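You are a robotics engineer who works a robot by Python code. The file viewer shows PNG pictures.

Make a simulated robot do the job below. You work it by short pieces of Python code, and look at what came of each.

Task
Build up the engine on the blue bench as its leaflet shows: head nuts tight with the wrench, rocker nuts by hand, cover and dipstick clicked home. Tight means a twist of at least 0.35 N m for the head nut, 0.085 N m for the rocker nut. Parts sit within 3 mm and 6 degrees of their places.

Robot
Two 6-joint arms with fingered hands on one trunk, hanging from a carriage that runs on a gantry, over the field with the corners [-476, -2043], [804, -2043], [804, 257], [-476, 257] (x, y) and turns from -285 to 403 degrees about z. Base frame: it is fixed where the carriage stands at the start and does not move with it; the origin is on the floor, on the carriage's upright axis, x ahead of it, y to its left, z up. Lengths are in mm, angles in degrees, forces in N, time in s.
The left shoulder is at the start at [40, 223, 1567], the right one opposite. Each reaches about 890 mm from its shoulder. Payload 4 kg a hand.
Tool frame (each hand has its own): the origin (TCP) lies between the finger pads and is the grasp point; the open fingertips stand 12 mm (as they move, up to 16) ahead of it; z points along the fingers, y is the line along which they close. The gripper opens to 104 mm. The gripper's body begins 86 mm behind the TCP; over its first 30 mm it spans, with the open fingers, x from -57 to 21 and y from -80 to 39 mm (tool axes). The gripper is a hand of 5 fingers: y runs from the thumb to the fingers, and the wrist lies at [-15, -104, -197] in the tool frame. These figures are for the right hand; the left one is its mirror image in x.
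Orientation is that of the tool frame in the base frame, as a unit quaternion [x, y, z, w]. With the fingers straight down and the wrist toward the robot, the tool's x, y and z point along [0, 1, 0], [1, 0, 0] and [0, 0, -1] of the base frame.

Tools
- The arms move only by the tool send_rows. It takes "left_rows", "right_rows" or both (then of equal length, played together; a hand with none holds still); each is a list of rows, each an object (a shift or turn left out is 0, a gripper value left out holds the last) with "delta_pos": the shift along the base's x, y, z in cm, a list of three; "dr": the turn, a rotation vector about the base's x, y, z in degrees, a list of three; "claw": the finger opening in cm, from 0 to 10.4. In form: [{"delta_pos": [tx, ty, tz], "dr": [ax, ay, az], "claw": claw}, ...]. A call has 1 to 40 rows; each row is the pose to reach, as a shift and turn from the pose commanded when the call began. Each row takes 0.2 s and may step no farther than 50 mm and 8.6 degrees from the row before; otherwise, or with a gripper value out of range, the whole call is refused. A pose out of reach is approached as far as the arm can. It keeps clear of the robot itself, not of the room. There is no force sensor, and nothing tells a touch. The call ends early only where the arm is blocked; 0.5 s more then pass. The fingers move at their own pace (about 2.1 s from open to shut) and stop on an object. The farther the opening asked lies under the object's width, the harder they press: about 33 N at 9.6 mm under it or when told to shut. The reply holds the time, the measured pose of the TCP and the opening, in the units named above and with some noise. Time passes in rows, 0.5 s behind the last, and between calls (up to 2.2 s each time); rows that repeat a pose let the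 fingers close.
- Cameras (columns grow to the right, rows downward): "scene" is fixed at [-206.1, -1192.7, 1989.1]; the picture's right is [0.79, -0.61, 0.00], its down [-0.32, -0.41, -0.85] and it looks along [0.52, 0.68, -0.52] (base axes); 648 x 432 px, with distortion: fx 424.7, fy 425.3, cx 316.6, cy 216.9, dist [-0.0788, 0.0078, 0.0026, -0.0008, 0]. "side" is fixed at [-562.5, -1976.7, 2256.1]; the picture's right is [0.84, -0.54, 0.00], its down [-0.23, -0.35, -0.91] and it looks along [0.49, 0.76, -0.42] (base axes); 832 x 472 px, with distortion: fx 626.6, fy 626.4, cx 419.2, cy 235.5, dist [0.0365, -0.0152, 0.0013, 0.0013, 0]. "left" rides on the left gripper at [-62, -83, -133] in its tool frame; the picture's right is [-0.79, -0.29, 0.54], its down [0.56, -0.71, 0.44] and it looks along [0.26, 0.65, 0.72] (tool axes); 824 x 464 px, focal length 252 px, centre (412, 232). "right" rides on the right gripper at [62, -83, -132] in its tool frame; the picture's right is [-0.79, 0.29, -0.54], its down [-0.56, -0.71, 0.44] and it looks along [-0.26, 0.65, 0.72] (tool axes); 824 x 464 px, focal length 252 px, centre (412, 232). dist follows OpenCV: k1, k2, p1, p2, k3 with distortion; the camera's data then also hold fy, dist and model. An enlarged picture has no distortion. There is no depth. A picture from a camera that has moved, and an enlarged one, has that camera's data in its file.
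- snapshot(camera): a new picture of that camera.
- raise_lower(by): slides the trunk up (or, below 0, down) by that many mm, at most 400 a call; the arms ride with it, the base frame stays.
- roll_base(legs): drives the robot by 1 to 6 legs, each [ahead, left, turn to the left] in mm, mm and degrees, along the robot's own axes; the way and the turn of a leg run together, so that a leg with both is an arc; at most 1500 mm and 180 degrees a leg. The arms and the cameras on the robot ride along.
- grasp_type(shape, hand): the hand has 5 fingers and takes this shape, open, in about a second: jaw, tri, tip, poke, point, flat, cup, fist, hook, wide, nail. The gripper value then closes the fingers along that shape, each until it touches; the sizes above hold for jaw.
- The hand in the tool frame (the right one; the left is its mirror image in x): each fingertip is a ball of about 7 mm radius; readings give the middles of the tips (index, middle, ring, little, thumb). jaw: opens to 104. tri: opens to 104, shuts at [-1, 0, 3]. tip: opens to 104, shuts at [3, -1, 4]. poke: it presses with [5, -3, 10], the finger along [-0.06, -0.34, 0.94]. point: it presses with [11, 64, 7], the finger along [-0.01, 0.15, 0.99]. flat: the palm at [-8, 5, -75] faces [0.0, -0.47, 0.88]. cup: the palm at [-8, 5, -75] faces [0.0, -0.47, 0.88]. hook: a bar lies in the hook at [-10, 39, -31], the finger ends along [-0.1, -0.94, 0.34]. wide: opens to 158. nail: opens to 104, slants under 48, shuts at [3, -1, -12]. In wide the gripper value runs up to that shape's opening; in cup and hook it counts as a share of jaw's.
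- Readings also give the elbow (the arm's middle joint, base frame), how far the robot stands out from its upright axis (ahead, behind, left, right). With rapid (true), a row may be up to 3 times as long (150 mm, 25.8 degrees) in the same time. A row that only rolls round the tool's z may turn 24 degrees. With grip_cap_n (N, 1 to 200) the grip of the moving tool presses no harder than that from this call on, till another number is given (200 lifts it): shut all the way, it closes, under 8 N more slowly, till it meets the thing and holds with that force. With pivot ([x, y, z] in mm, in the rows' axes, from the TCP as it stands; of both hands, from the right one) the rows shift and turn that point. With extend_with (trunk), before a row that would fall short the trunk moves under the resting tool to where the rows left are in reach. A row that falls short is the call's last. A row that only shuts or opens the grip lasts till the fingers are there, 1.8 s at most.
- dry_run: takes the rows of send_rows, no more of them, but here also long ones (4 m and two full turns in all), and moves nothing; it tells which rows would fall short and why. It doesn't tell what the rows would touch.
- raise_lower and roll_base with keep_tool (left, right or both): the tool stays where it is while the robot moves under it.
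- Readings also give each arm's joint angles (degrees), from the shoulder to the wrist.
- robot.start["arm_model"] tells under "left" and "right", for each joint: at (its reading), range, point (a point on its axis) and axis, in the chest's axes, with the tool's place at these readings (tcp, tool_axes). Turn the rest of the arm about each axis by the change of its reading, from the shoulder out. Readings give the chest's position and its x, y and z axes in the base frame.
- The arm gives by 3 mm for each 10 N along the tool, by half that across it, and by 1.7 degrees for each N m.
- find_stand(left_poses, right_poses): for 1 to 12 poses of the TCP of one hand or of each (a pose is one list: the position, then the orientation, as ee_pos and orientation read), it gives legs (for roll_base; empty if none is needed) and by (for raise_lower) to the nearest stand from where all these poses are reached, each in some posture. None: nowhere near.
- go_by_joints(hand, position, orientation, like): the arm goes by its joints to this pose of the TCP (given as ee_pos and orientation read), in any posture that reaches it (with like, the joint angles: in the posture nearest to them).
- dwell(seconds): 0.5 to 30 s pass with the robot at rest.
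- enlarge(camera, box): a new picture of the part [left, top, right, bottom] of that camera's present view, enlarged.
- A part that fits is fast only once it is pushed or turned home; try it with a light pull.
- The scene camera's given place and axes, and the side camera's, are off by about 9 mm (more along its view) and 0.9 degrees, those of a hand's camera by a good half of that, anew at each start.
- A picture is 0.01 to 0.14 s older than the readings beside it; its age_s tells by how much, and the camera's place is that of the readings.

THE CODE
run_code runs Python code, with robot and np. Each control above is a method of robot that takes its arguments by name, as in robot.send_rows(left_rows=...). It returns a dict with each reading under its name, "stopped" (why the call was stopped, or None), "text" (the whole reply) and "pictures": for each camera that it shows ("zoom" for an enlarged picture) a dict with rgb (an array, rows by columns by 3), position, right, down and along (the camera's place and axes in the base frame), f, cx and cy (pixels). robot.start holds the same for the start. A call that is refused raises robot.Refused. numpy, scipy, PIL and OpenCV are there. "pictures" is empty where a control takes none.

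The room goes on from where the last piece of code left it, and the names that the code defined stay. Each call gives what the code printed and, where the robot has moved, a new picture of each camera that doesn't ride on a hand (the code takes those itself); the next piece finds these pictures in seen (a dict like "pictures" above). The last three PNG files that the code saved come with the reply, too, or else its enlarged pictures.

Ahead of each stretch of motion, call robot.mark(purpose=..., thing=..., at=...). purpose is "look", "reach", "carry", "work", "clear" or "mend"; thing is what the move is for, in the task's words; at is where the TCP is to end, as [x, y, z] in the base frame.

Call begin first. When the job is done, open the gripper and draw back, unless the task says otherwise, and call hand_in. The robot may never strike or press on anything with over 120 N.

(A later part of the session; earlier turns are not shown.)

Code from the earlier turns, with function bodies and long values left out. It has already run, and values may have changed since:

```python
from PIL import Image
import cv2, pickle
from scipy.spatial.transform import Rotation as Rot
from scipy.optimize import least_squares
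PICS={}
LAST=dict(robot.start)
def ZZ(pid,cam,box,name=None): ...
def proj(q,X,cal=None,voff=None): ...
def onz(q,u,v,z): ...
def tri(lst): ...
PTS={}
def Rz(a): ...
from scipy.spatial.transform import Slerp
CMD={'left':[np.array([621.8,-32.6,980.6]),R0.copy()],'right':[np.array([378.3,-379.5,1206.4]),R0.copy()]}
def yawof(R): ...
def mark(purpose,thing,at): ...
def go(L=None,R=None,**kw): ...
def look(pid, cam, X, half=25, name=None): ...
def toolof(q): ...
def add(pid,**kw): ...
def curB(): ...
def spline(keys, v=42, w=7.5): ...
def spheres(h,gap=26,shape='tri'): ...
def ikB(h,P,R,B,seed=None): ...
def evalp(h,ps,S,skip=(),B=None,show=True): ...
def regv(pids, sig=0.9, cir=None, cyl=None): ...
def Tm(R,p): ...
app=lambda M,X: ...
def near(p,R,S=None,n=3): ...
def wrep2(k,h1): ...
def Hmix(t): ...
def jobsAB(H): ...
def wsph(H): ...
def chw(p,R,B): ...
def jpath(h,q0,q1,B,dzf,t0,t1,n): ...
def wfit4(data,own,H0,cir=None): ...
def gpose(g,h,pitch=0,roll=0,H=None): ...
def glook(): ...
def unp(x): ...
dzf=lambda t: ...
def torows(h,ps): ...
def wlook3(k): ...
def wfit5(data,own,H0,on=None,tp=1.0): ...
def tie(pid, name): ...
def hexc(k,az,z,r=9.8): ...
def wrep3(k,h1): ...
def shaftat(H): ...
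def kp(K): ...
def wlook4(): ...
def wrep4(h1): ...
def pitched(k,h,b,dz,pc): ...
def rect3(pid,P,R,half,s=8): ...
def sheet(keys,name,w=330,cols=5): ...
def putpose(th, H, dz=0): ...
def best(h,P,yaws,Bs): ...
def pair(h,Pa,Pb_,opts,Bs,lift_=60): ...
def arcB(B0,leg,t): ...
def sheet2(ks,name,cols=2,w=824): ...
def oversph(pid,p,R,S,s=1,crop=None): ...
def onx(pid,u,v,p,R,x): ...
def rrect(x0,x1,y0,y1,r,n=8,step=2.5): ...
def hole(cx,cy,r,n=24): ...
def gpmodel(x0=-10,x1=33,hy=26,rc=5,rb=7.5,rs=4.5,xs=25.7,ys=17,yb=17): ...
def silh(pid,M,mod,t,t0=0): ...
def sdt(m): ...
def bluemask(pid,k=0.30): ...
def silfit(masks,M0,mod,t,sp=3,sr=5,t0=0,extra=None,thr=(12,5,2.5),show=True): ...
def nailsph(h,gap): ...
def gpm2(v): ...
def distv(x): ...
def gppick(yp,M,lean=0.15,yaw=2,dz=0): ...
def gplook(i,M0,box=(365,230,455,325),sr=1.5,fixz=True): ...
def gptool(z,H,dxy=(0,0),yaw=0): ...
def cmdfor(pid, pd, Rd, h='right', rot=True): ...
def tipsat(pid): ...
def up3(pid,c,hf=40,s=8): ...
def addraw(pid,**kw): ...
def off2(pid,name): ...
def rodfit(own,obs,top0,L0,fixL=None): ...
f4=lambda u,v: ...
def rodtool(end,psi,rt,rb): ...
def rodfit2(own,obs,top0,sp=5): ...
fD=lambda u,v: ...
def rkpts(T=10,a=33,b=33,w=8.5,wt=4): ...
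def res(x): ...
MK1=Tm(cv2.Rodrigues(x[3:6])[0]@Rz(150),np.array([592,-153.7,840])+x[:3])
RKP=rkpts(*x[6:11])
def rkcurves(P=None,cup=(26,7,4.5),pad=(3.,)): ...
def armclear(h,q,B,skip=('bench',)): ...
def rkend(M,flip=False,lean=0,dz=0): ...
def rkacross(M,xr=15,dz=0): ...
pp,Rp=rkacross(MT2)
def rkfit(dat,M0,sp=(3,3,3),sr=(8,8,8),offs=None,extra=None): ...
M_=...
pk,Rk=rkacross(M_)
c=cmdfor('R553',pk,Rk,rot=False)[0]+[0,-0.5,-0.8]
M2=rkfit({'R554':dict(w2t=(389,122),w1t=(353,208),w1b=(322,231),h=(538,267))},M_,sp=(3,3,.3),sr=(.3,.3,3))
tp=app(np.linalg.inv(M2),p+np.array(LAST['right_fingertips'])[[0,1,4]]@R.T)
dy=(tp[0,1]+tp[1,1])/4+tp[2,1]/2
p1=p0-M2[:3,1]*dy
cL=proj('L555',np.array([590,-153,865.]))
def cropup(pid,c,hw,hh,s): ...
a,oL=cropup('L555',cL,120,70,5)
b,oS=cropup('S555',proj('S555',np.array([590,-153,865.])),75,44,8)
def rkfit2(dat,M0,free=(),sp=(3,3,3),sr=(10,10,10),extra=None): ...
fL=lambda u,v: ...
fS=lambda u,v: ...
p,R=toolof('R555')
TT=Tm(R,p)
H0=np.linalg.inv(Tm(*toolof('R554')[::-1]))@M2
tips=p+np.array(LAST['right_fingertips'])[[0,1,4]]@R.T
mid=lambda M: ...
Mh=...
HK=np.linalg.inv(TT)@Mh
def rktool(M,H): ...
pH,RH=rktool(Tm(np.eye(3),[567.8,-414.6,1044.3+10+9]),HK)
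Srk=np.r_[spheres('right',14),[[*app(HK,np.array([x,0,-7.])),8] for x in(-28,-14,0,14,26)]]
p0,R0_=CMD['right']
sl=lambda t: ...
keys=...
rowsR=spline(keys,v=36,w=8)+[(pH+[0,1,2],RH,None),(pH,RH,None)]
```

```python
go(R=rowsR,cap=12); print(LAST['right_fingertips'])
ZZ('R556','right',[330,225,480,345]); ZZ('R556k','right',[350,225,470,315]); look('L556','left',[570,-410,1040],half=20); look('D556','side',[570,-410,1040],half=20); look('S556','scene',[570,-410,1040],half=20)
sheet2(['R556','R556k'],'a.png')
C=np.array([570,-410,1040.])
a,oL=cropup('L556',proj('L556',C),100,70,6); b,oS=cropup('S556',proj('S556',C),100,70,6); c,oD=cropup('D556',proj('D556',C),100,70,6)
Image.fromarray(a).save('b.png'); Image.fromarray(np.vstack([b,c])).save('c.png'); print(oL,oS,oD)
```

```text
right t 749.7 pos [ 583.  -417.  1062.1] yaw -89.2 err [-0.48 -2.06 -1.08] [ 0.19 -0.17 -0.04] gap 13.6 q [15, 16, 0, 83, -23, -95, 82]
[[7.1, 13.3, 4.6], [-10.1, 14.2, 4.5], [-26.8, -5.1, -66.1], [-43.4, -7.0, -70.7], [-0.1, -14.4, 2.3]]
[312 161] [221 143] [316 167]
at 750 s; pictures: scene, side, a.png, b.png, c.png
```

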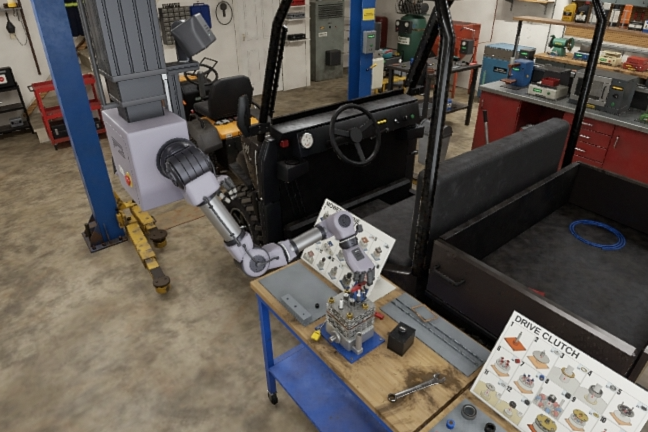

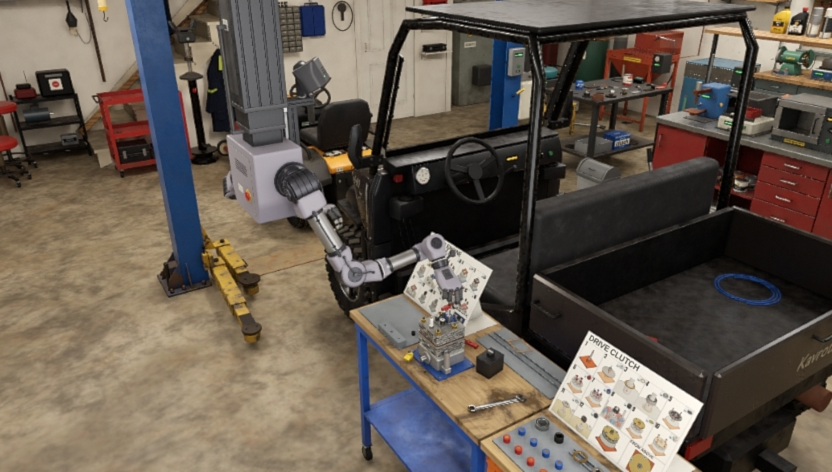

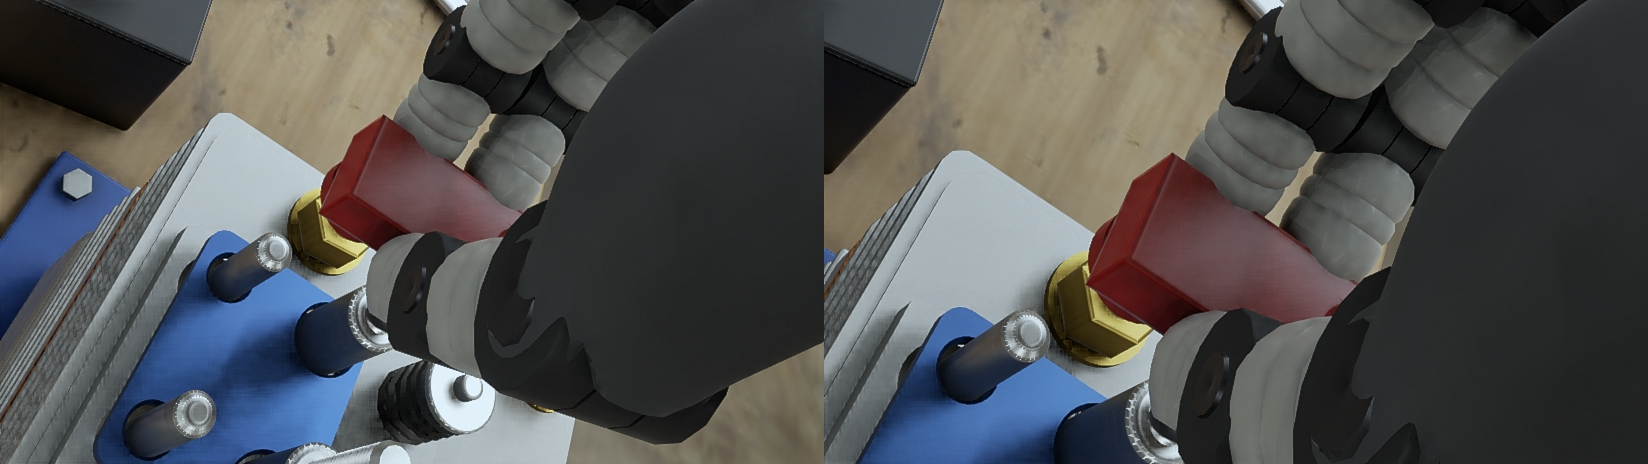

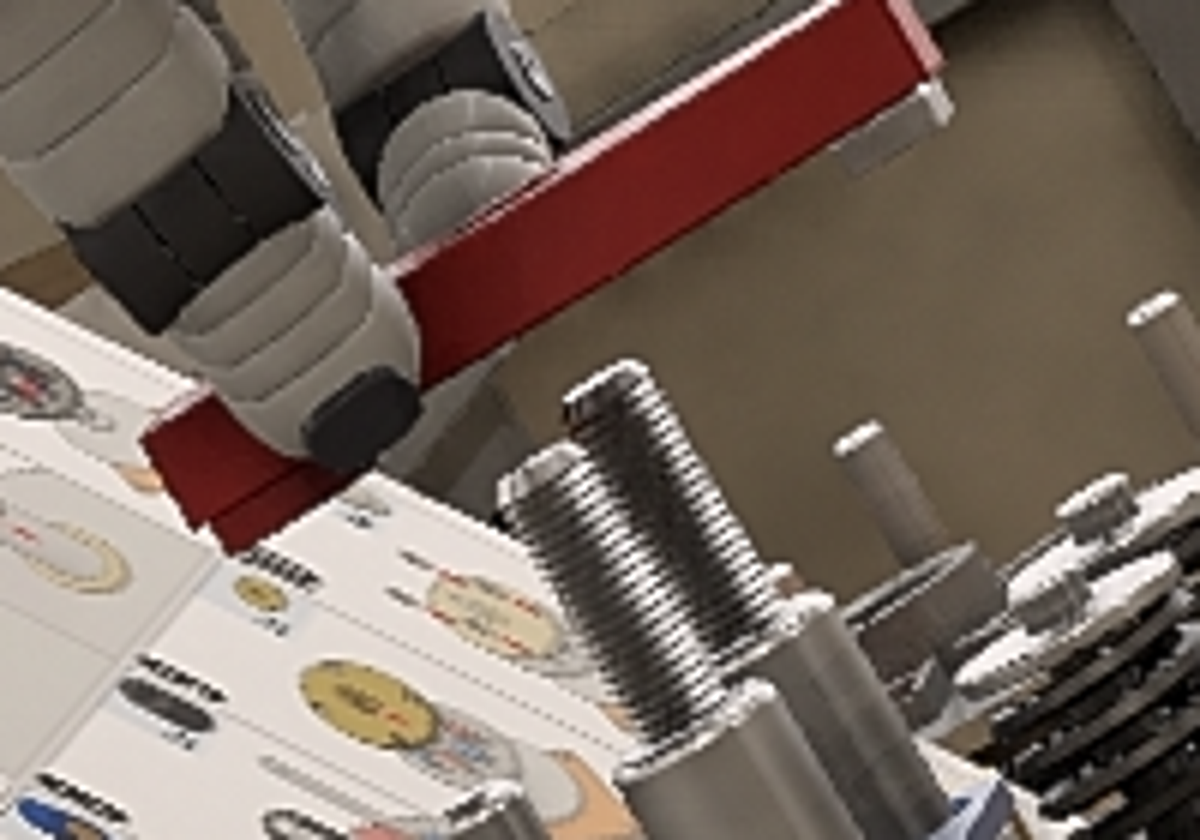

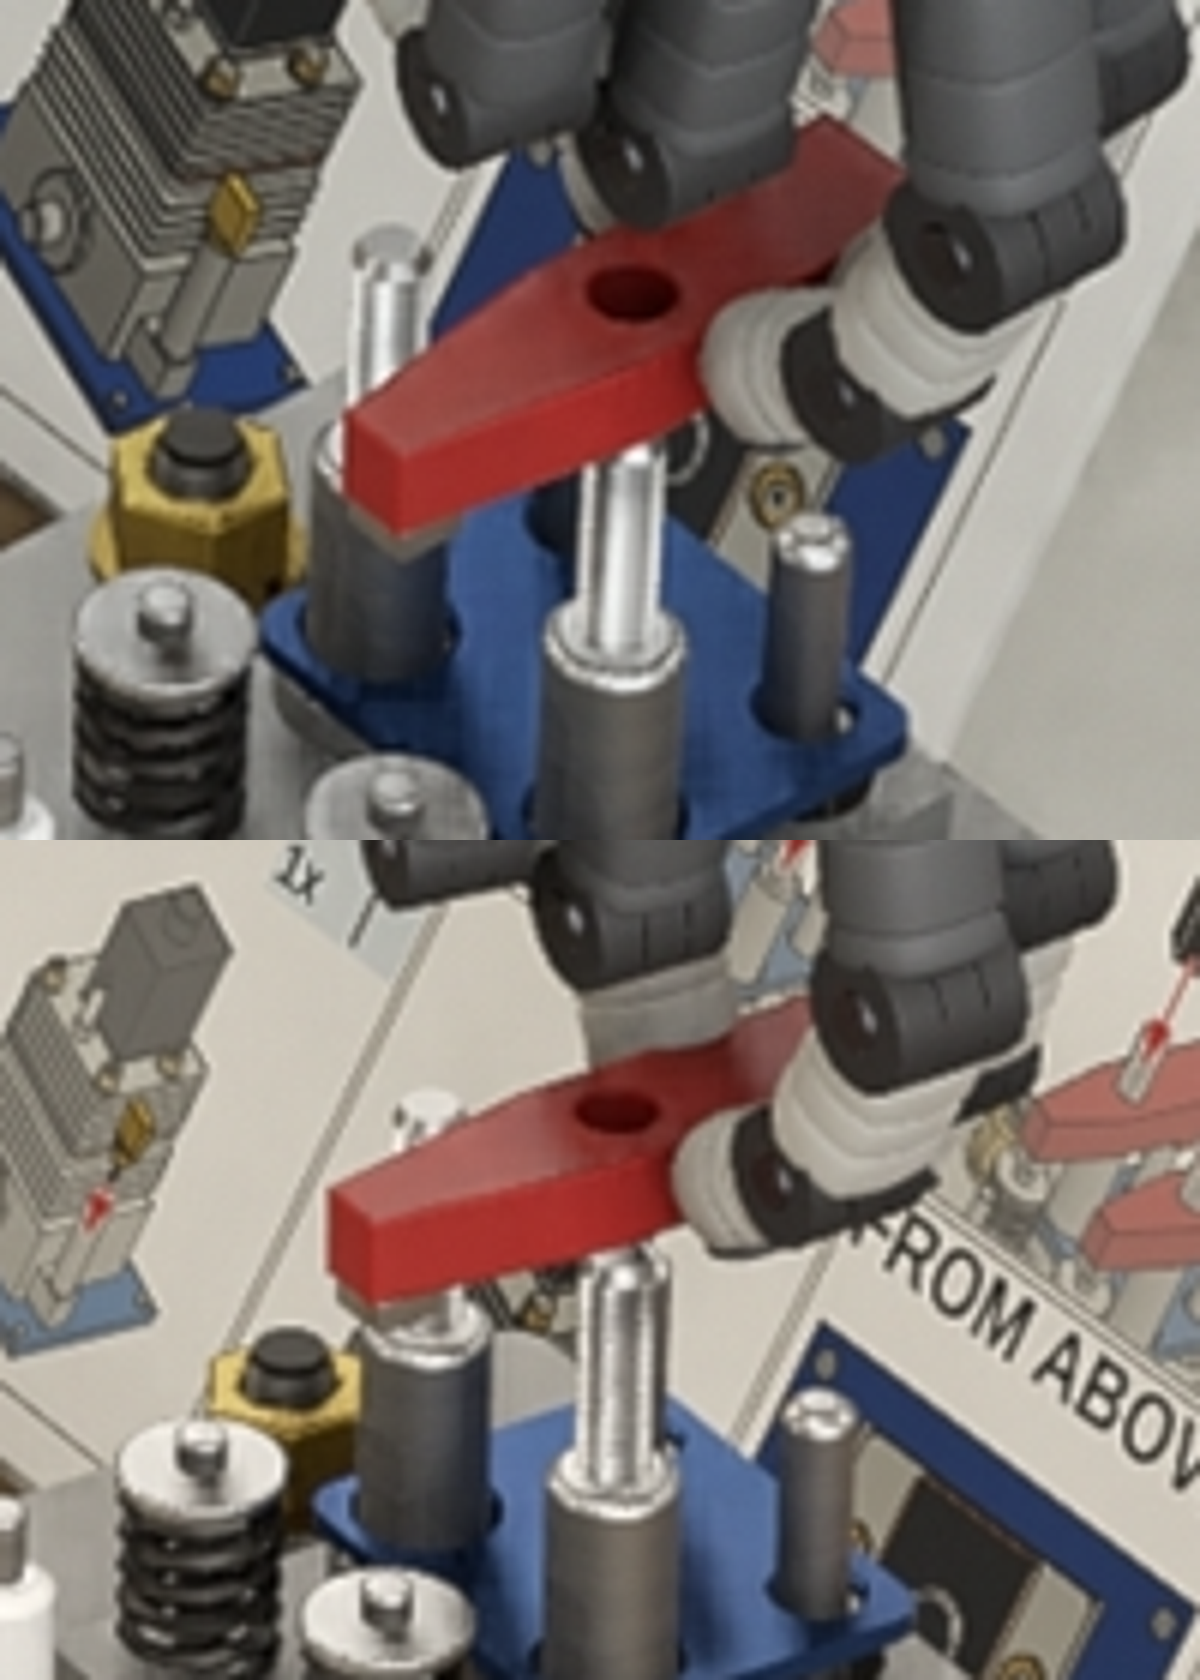

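```python
fL=lambda u,v:oL+np.array([u,v])/6; fS=lambda u,v:oS+np.array([u,v])/6; fD=lambda u,v:oD+np.array([u,v-840])/6
dL=fL(603,377)-proj('L556',PTS['Fr2']); dS=fS(392,246)-proj('S556',PTS['Fr1']); dD=fD(428,1103)-proj('D556',PTS['Fr1'])
print(dL,dS,dD,'checks',fL(540,460)-proj('L556',PTS['Fr1']),fS(396,788)-proj('S556',PTS['Fv2']),fD(388,1587)-proj('D556',PTS['Fv2']),fS(166,600)-proj('S556',PTS['Fv1']))
sub=lambda d,o:{k:v-o for k,v in d.items()}
p,R=toolof('R556k')
Mh=rkfit2({'R556k':dict(w2t=(349,153),w1t=(307,259),w1b=(264,284)),
 'L556':sub(dict(w1t=fL(141,440),w1b=fL(192,527),t1b=fL(922,72),t2b=fL(943,62)),dL),
 'S556':sub(dict(h=fS(633,293),t1t=fS(347,414),t2t=fS(399,455),t2b=fS(397,532),t1b=fS(347,490),w1t=fS(826,113)),dS),
 'D556':sub(dict(h=fD(617,1112),t1t=fD(329,1191),t2t=fD(376,1222),t2b=fD(374,1303),t1b=fD(331,1272)),dD)},Tm(R,p)@HK,free=['R556k'])
print('hole bottom - stud',app(Mh,np.array([0,0,-10.2]))-PTS['Fr2'])
add('R556',Fv2=(474,387)); regv(['R556'],sig=1.5); print('by own camera',(Tm(*toolof('R556')[::-1])@HK)[:3,3],'rod2',onz('R556',276.5,249.5,1016.3),'rod1',onz('R556',199.5,411.5,1016.3))
print('rod2',tri([('R556',276.5,249.5),('S556',*(fS(815,530)-dS)),('D556',*(fD(822,1403)-dD))]))
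```

```text
[-1.06  3.98] [1.41 0.36] [ 0.81 -0.22] checks [-1.27  4.36] [ 1.39 -0.17] [1.44 0.08] [ 2.03 -0.32]
hole [ 566.9 -415.4 1062. ] az -0.0 pitch 0.2 roll 1.1 offs [  7.7 -12.2] res [ 0.8 -0.1 -0.9 -0.7  0.1  0.9  0.6 -2.4  2.5  0.8  3.4  2.   1.   0.7  0.4 -0.3  1.1 -1.   1.7 -0.2  0.9  1.2 -0.3  0.7  0.1 -1.   0.1 -1.1  0.7 -2.2 -0.4
 -1.  -0.5  0.2 -0.5 -1. ]
hole bottom - stud [-0.83 -0.54  7.47]
R556 off [ 0.28  1.   -0.62] [ 0.02 -0.01 -0.  ] res [-0.1  0.1]
by own camera [ 567.37 -415.82 1062.27] rod2 [ 593.54 -416.17 1016.3 ] rod1 [ 593.75 -382.28 1016.3 ]
rod2 [ 593.82 -415.3  1017.66]
at 750 s; pictures: none, as the robot has not moved
```

```python
HK=np.linalg.inv(Tm(*toolof('R556')[::-1]))@Tm(Mh[:3,:3],(Mh[:3,3]+(Tm(*toolof('R556')[::-1])@HK)[:3,3])/2)
p0,R0_=CMD['right']; d=np.array([0.6,0.9,0]); Q=Rot.from_euler('x',-1,degrees=True).as_matrix()
go(R=[(p0+d+[0,0,-2.5],Q@R0_,None),(p0+d+[0,0,-5.5],Q@R0_,None)],cap=12)
def outviews(i,C=np.array([570,-410,1040.]),hw=100,hh=70,s=6):
    o={}
    for k,cam in(('L','left'),('S','scene'),('D','side')):
        look('%s%d'%(k,i),cam,[570,-410,1040],half=20); im,org=cropup('%s%d'%(k,i),proj('%s%d'%(k,i),C),hw,hh,s); o[k]=(im,org)
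    return o
ZZ('R557','right',[330,225,480,345],'a.png'); o=outviews(557); Image.fromarray(np.vstack([o['L'][0],o['S'][0]])).save('b.png'); print(o['L'][1],o['S'][1])
```

```text
right t 750.5 pos [ 584.  -414.6 1056.8] yaw -89.1 err [-0.08 -0.56 -0.88] [0.04 0.06 0.08] gap 13.7 q [15, 15, 0, 81, -25, -94, 82]
[312 161] [221 143]
at 751 s; pictures: scene, side, a.png, b.png
```

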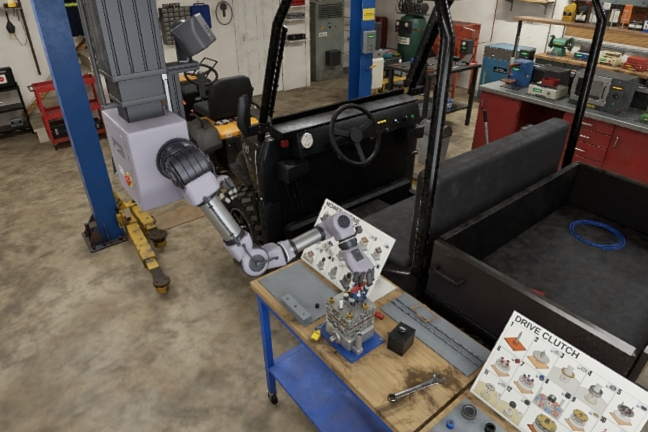

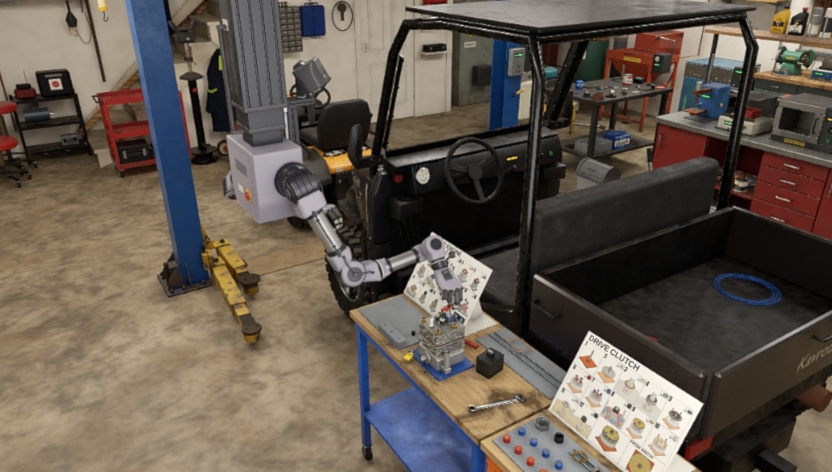

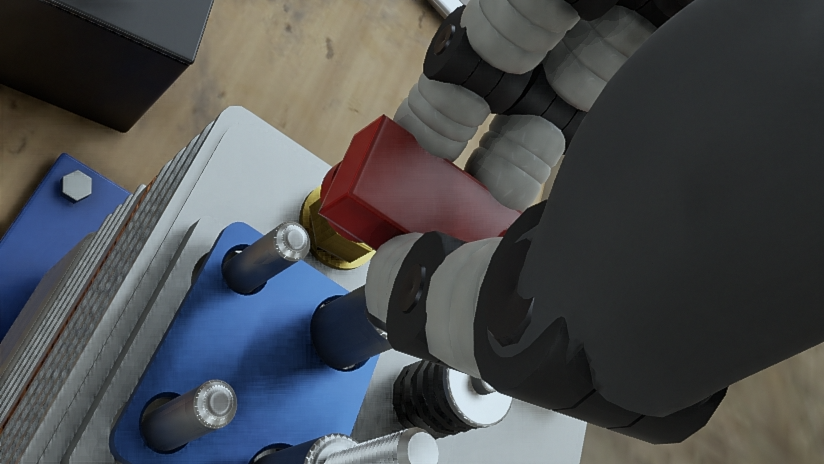

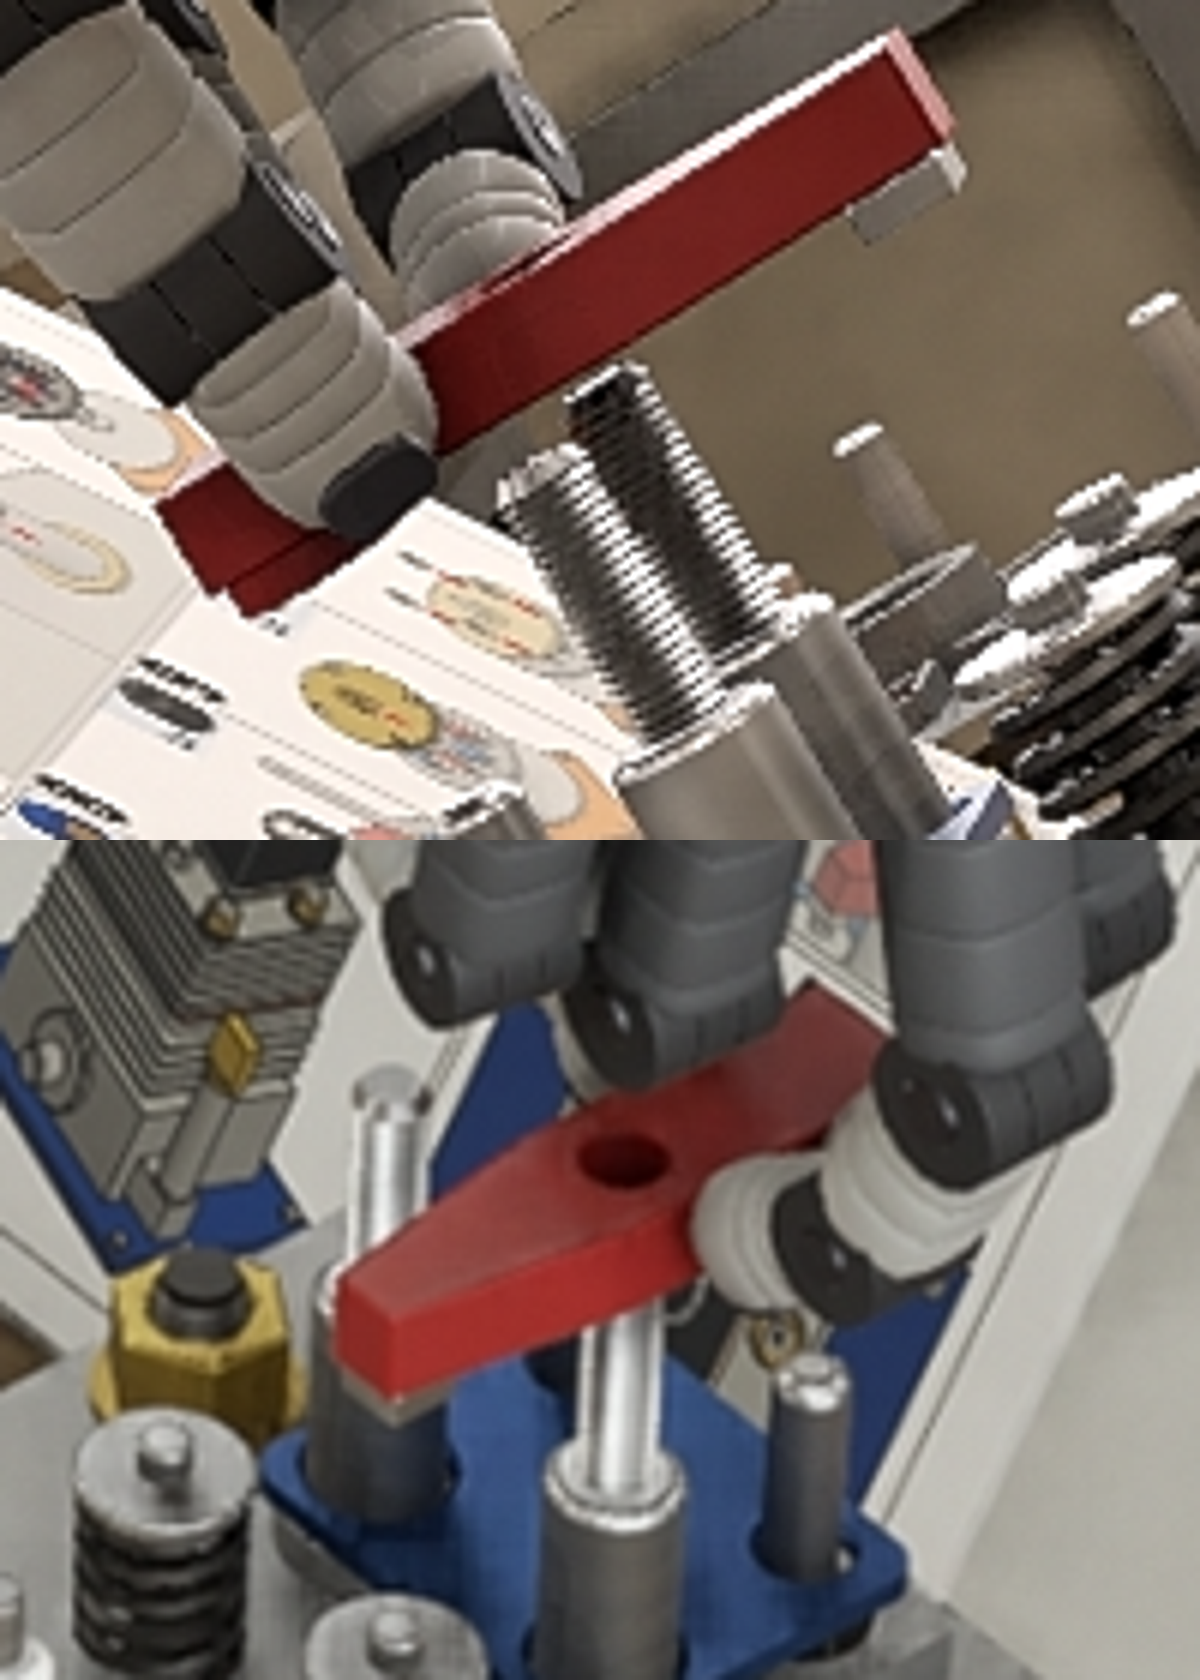

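```python
fS=lambda u,v:oS+np.array([u,v-840])/6
dL=fL(604,379)-proj('L557',PTS['Fr2']); dS=fS(392,1086)-proj('S557',PTS['Fr1'])
p,R=toolof('R557')
Mh=rkfit2({'L557':sub(dict(w1t=fL(157,505),w1b=fL(208,592),t1b=fL(937,137),t2b=fL(957,127)),dL),
 'S557':sub(dict(h=fS(624,1161),t1t=fS(338,1277),t2t=fS(392,1320),t2b=fS(388,1396),t1b=fS(338,1354),w1t=fS(812,982)),dS)},Tm(R,p)@HK,sr=(1,1,1))
print('hole bottom - stud',app(Mh,np.array([0,0,-10.2]))-PTS['Fr2'])
add('R557',Fr1=(424,449)); regv(['R557'],sig=1.5); print('by own camera',app(Tm(*toolof('R557')[::-1])@HK,np.array([0,0,-10.2]))-PTS['Fr2'],'rod2',onz('R557',294.5,238.5,1016.3))
```

```text
hole [ 568.  -412.9 1056.9] az -0.1 pitch -0.3 roll 0.3 offs [] res [ 0.4 -1.6  2.7  1.2  3.1  1.6  0.9 -0.  -0.1 -1.6  0.7 -1.6  0.8 -1.6  0.6  0.4 -0.5  0.1  0.9 -1.5]
hole bottom - stud [0.23 1.75 2.36]
R557 off [ 0.07  2.47 -0.63] [ 0.02 -0.   -0.01] res [-0.1  0.1]
by own camera [-0.    1.65  2.41] rod2 [ 593.14 -415.59 1016.3 ]
at 751 s; pictures: none, as the robot has not moved
```

```python
p0,R0_=CMD['right']; d=np.array([-0.1,-1.3,0])
go(R=[(p0+d+[0,0,-z],R0_,None) for z in(0.8,3,6,10)],cap=12); print(LAST['right_fingertips'])
ZZ('R558','right',[330,225,480,345],'a.png'); o=outviews(558); Image.fromarray(np.vstack([o['L'][0],o['S'][0]])).save('b.png')
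```

```text
right t 751.6 pos [ 583.9 -415.9 1045.5] yaw -89.1 err [-0.08 -0.56 -2.18] [0.04 0.06 0.08] gap 12.5 q [15, 15, 0, 80, -25, -92, 83]
[[5.9, 11.2, 3.4], [-9.5, 11.8, 1.6], [-26.8, -5.1, -66.1], [-43.4, -7.0, -70.7], [0.8, -10.8, 2.0]]
at 752 s; pictures: scene, side, a.png, b.png
```

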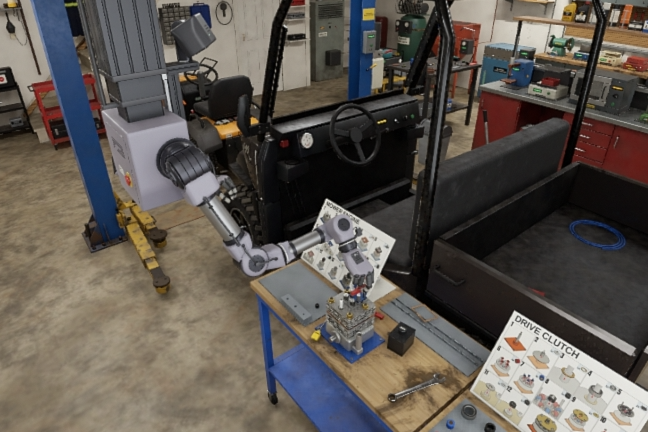

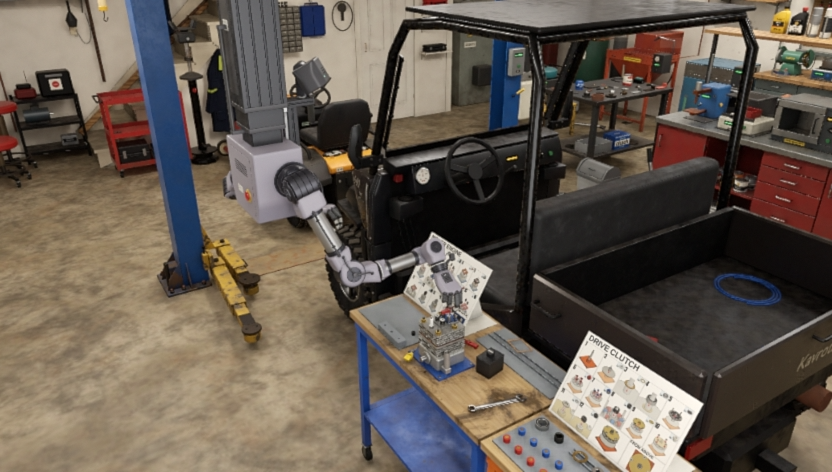

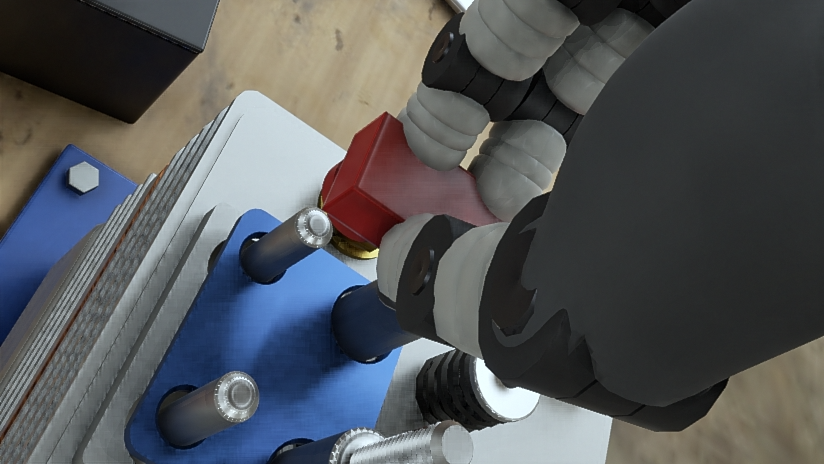

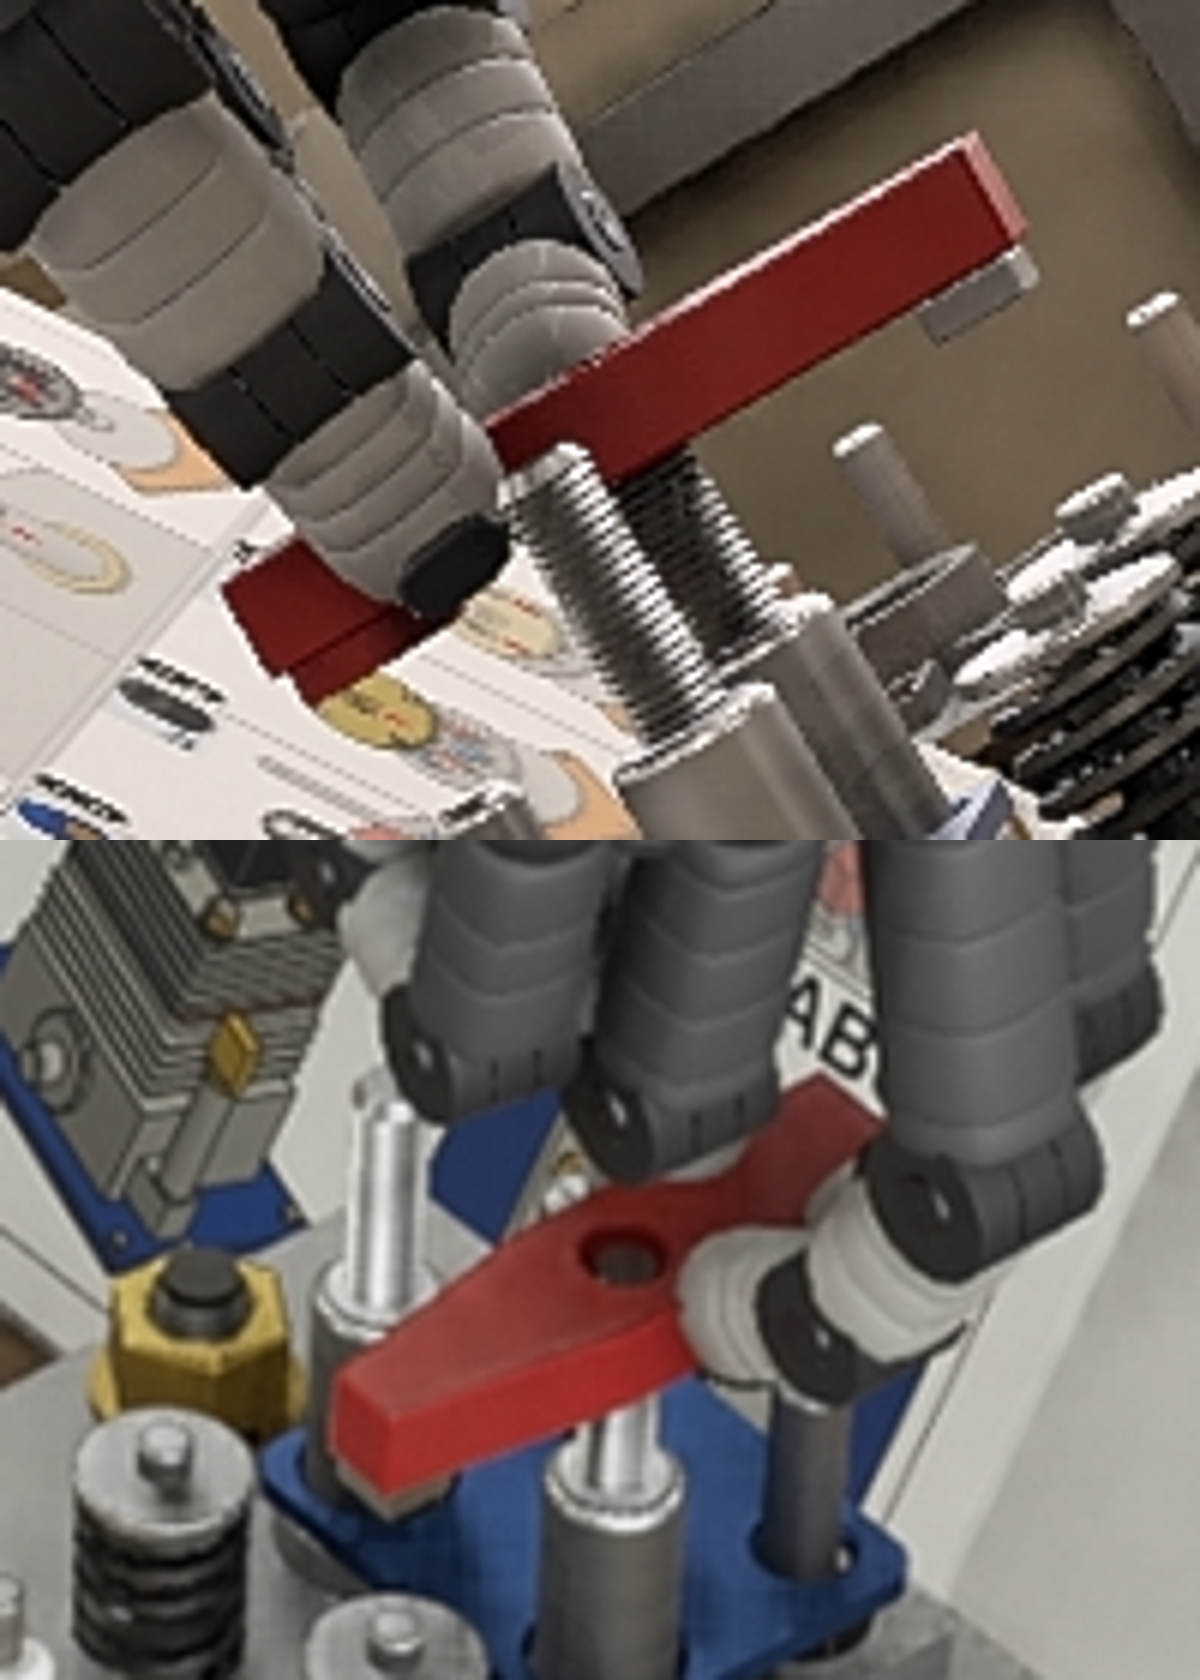

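```python
dL=fL(541,462)-proj('L558',PTS['Fr1']); dS=fS(166,1440)-proj('S558',PTS['Fv1'])+[-.3,.3]
add('R558',Fr1=(458,444)); regv(['R558'],sig=1.5); p,R=toolof('R558')
Mh=rkfit2({'R558':dict(w2t=(387,111),w1t=(357,186),w1b=(321,206)),'L558':sub(dict(w1t=fL(221,590),w1b=fL(273,677),t1b=fL(1008,243),t2b=fL(1028,232)),dL),
 'S558':sub(dict(h=fS(622,1255),t1t=fS(335,1373),t2t=fS(387,1416),t2b=fS(385,1493),t1b=fS(333,1450),w1t=fS(818,1074)),dS)},Tm(R,p)@HK,sr=(3,3,3))
rod=onz('R558',317.5,225.5,1016.3); print('rod2',rod,'cup',app(Mh,np.array([26,0,-14.5])),'pad',app(Mh,np.array([-28,0,-14.5])),p)
print(app(np.linalg.inv(Mh),p+np.array(LAST['right_fingertips'])[[0,1,4]]@R.T).round(1))
```

```text
R558 off [-0.94  1.06  0.1 ] [ 0.01  0.01 -0.01] res [0.  0.1]
hole [ 567.1 -414.6 1046.4] az -1.4 pitch 0.9 roll 1.7 offs [] res [ 0.8 -0.2 -1.3 -0.1  1.1  1.5  1.3 -2.   2.4  1.3  3.6  2.1  2.   0.7  0.8 -1.3  0.9 -1.6  1.  -0.9  0.3 -0.1  0.2 -0.8  1.4 -1.9]
rod2 [ 592.75 -415.77 1016.3 ] cup [ 593.32 -414.79 1032.27] pad [ 539.34 -413.45 1031.46] [ 582.87 -414.81 1046.12]
[[ 22.  -11.1  -3.3]
 [  6.7 -12.1  -0.9]
 [ 16.1  10.8  -3.3]]
at 752 s; pictures: none, as the robot has not moved
```

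```python
p0,R0_=CMD['right']; d=np.array([0.2,-0.4,0])
go(R=[(p0+d+[0,0,-z],R0_,None) for z in(5,10,14,17)],cap=12); print(LAST['right_fingertips'])
o=outviews(559,C=np.array([570,-410,1025.])); Image.fromarray(np.vstack([o['L'][0],o['S'][0]])).save('b.png'); print(o['L'][1],o['S'][1])
```

```text
right t 753.0 pos [ 582.9 -417.2 1030.4] yaw -89.1 err [-1.28 -1.46 -0.28] [ 0.05 -0.06  0.08] gap 10.3 q [15, 15, 0, 77, -25, -90, 85]
[[6.3, 9.9, 2.6], [-9.3, 9.4, 3.0], [-26.8, -5.1, -66.1], [-43.4, -7.0, -70.7], [0.8, -10.8, 2.0]]
[327 185] [220 163]
at 753 s; pictures: scene, side, b.png
```

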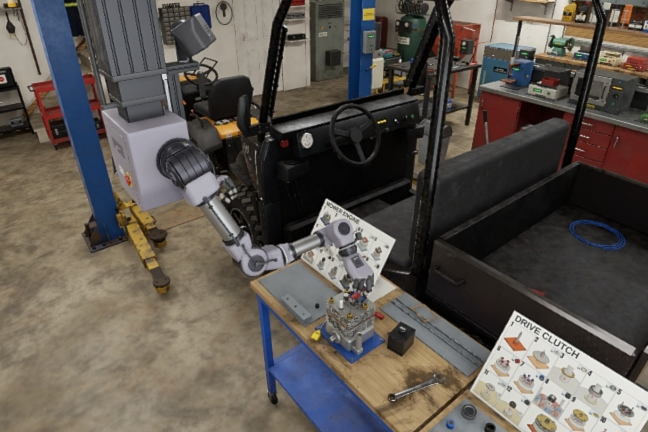

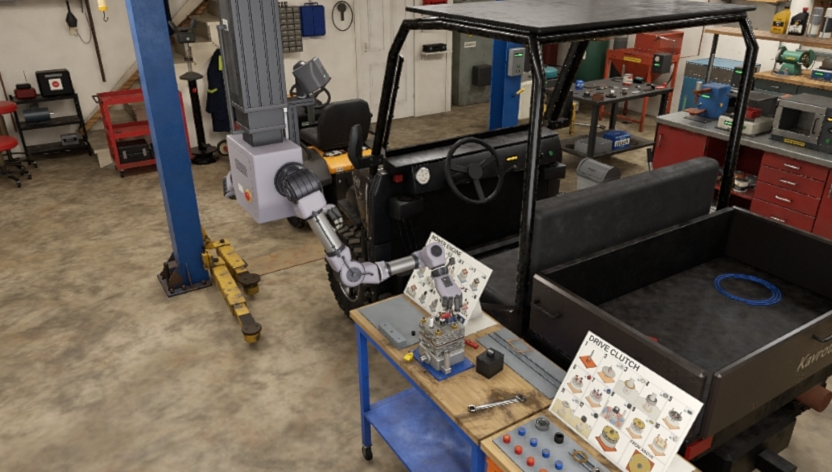

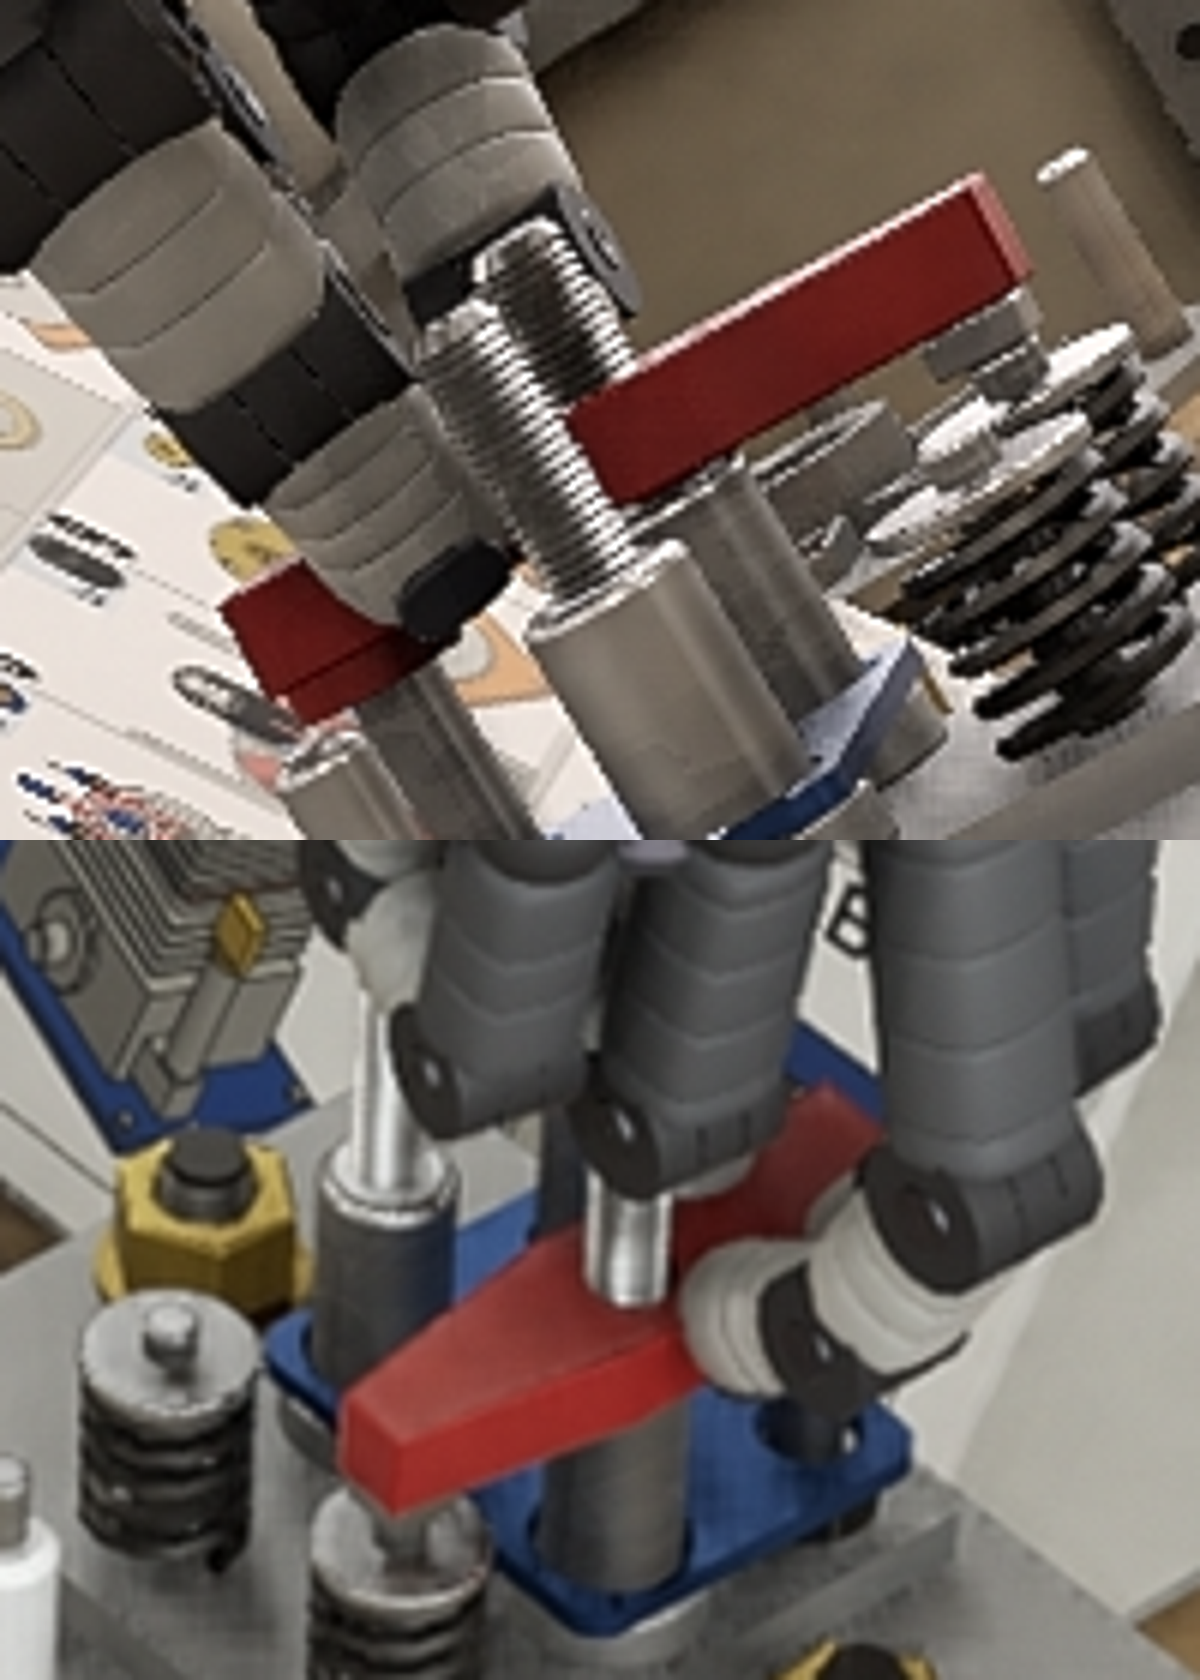

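```python
p0,R0_=CMD['right']
go(R=[(p0+[0,0,-0.8],R0_,None),(p0+[0.5,0.5,-0.8],R0_,25)],cap=12); print(LAST['right_fingertips'])
mark('clear','rocker',p0+[6,10,45])
go(R=[(p0+[0.7,0.5,6],R0_,None),(p0+[2,1,20],R0_,None),(p0+[8,10,42],R0_,None)])
ZZ('R560','right',[330,235,480,365],'a.png')
o=outviews(560,C=np.array([570,-410,1025.])); Image.fromarray(np.vstack([o['L'][0],o['S'][0]])).save('b.png'); Image.fromarray(o['D'][0]).save('c.png'); print(o['L'][1],o['S'][1],o['D'][1])
```

```text
right t 754.6 pos [ 582.7 -417.1 1030.3] yaw -89.1 err [-1.98 -1.86  0.42] [0.04 0.06 0.08] gap 24.5 q [15, 15, 0, 77, -25, -90, 85]
[[6.9, 19.8, 3.5], [-9.8, 19.4, 3.8], [-26.0, -6.8, -56.4], [-42.2, -9.7, -62.6], [0.4, -21.1, 2.5]]
right t 755.7 pos [ 592.2 -405.4 1072.2] yaw -89.1 err [ 0.02  0.34 -0.48] [ 0.05 -0.06  0.08] gap 24.7 q [17, 14, 0, 82, -26, -96, 81]
[326 185] [220 163] [315 187]
at 756 s; pictures: scene, side, a.png, b.png, c.png
```

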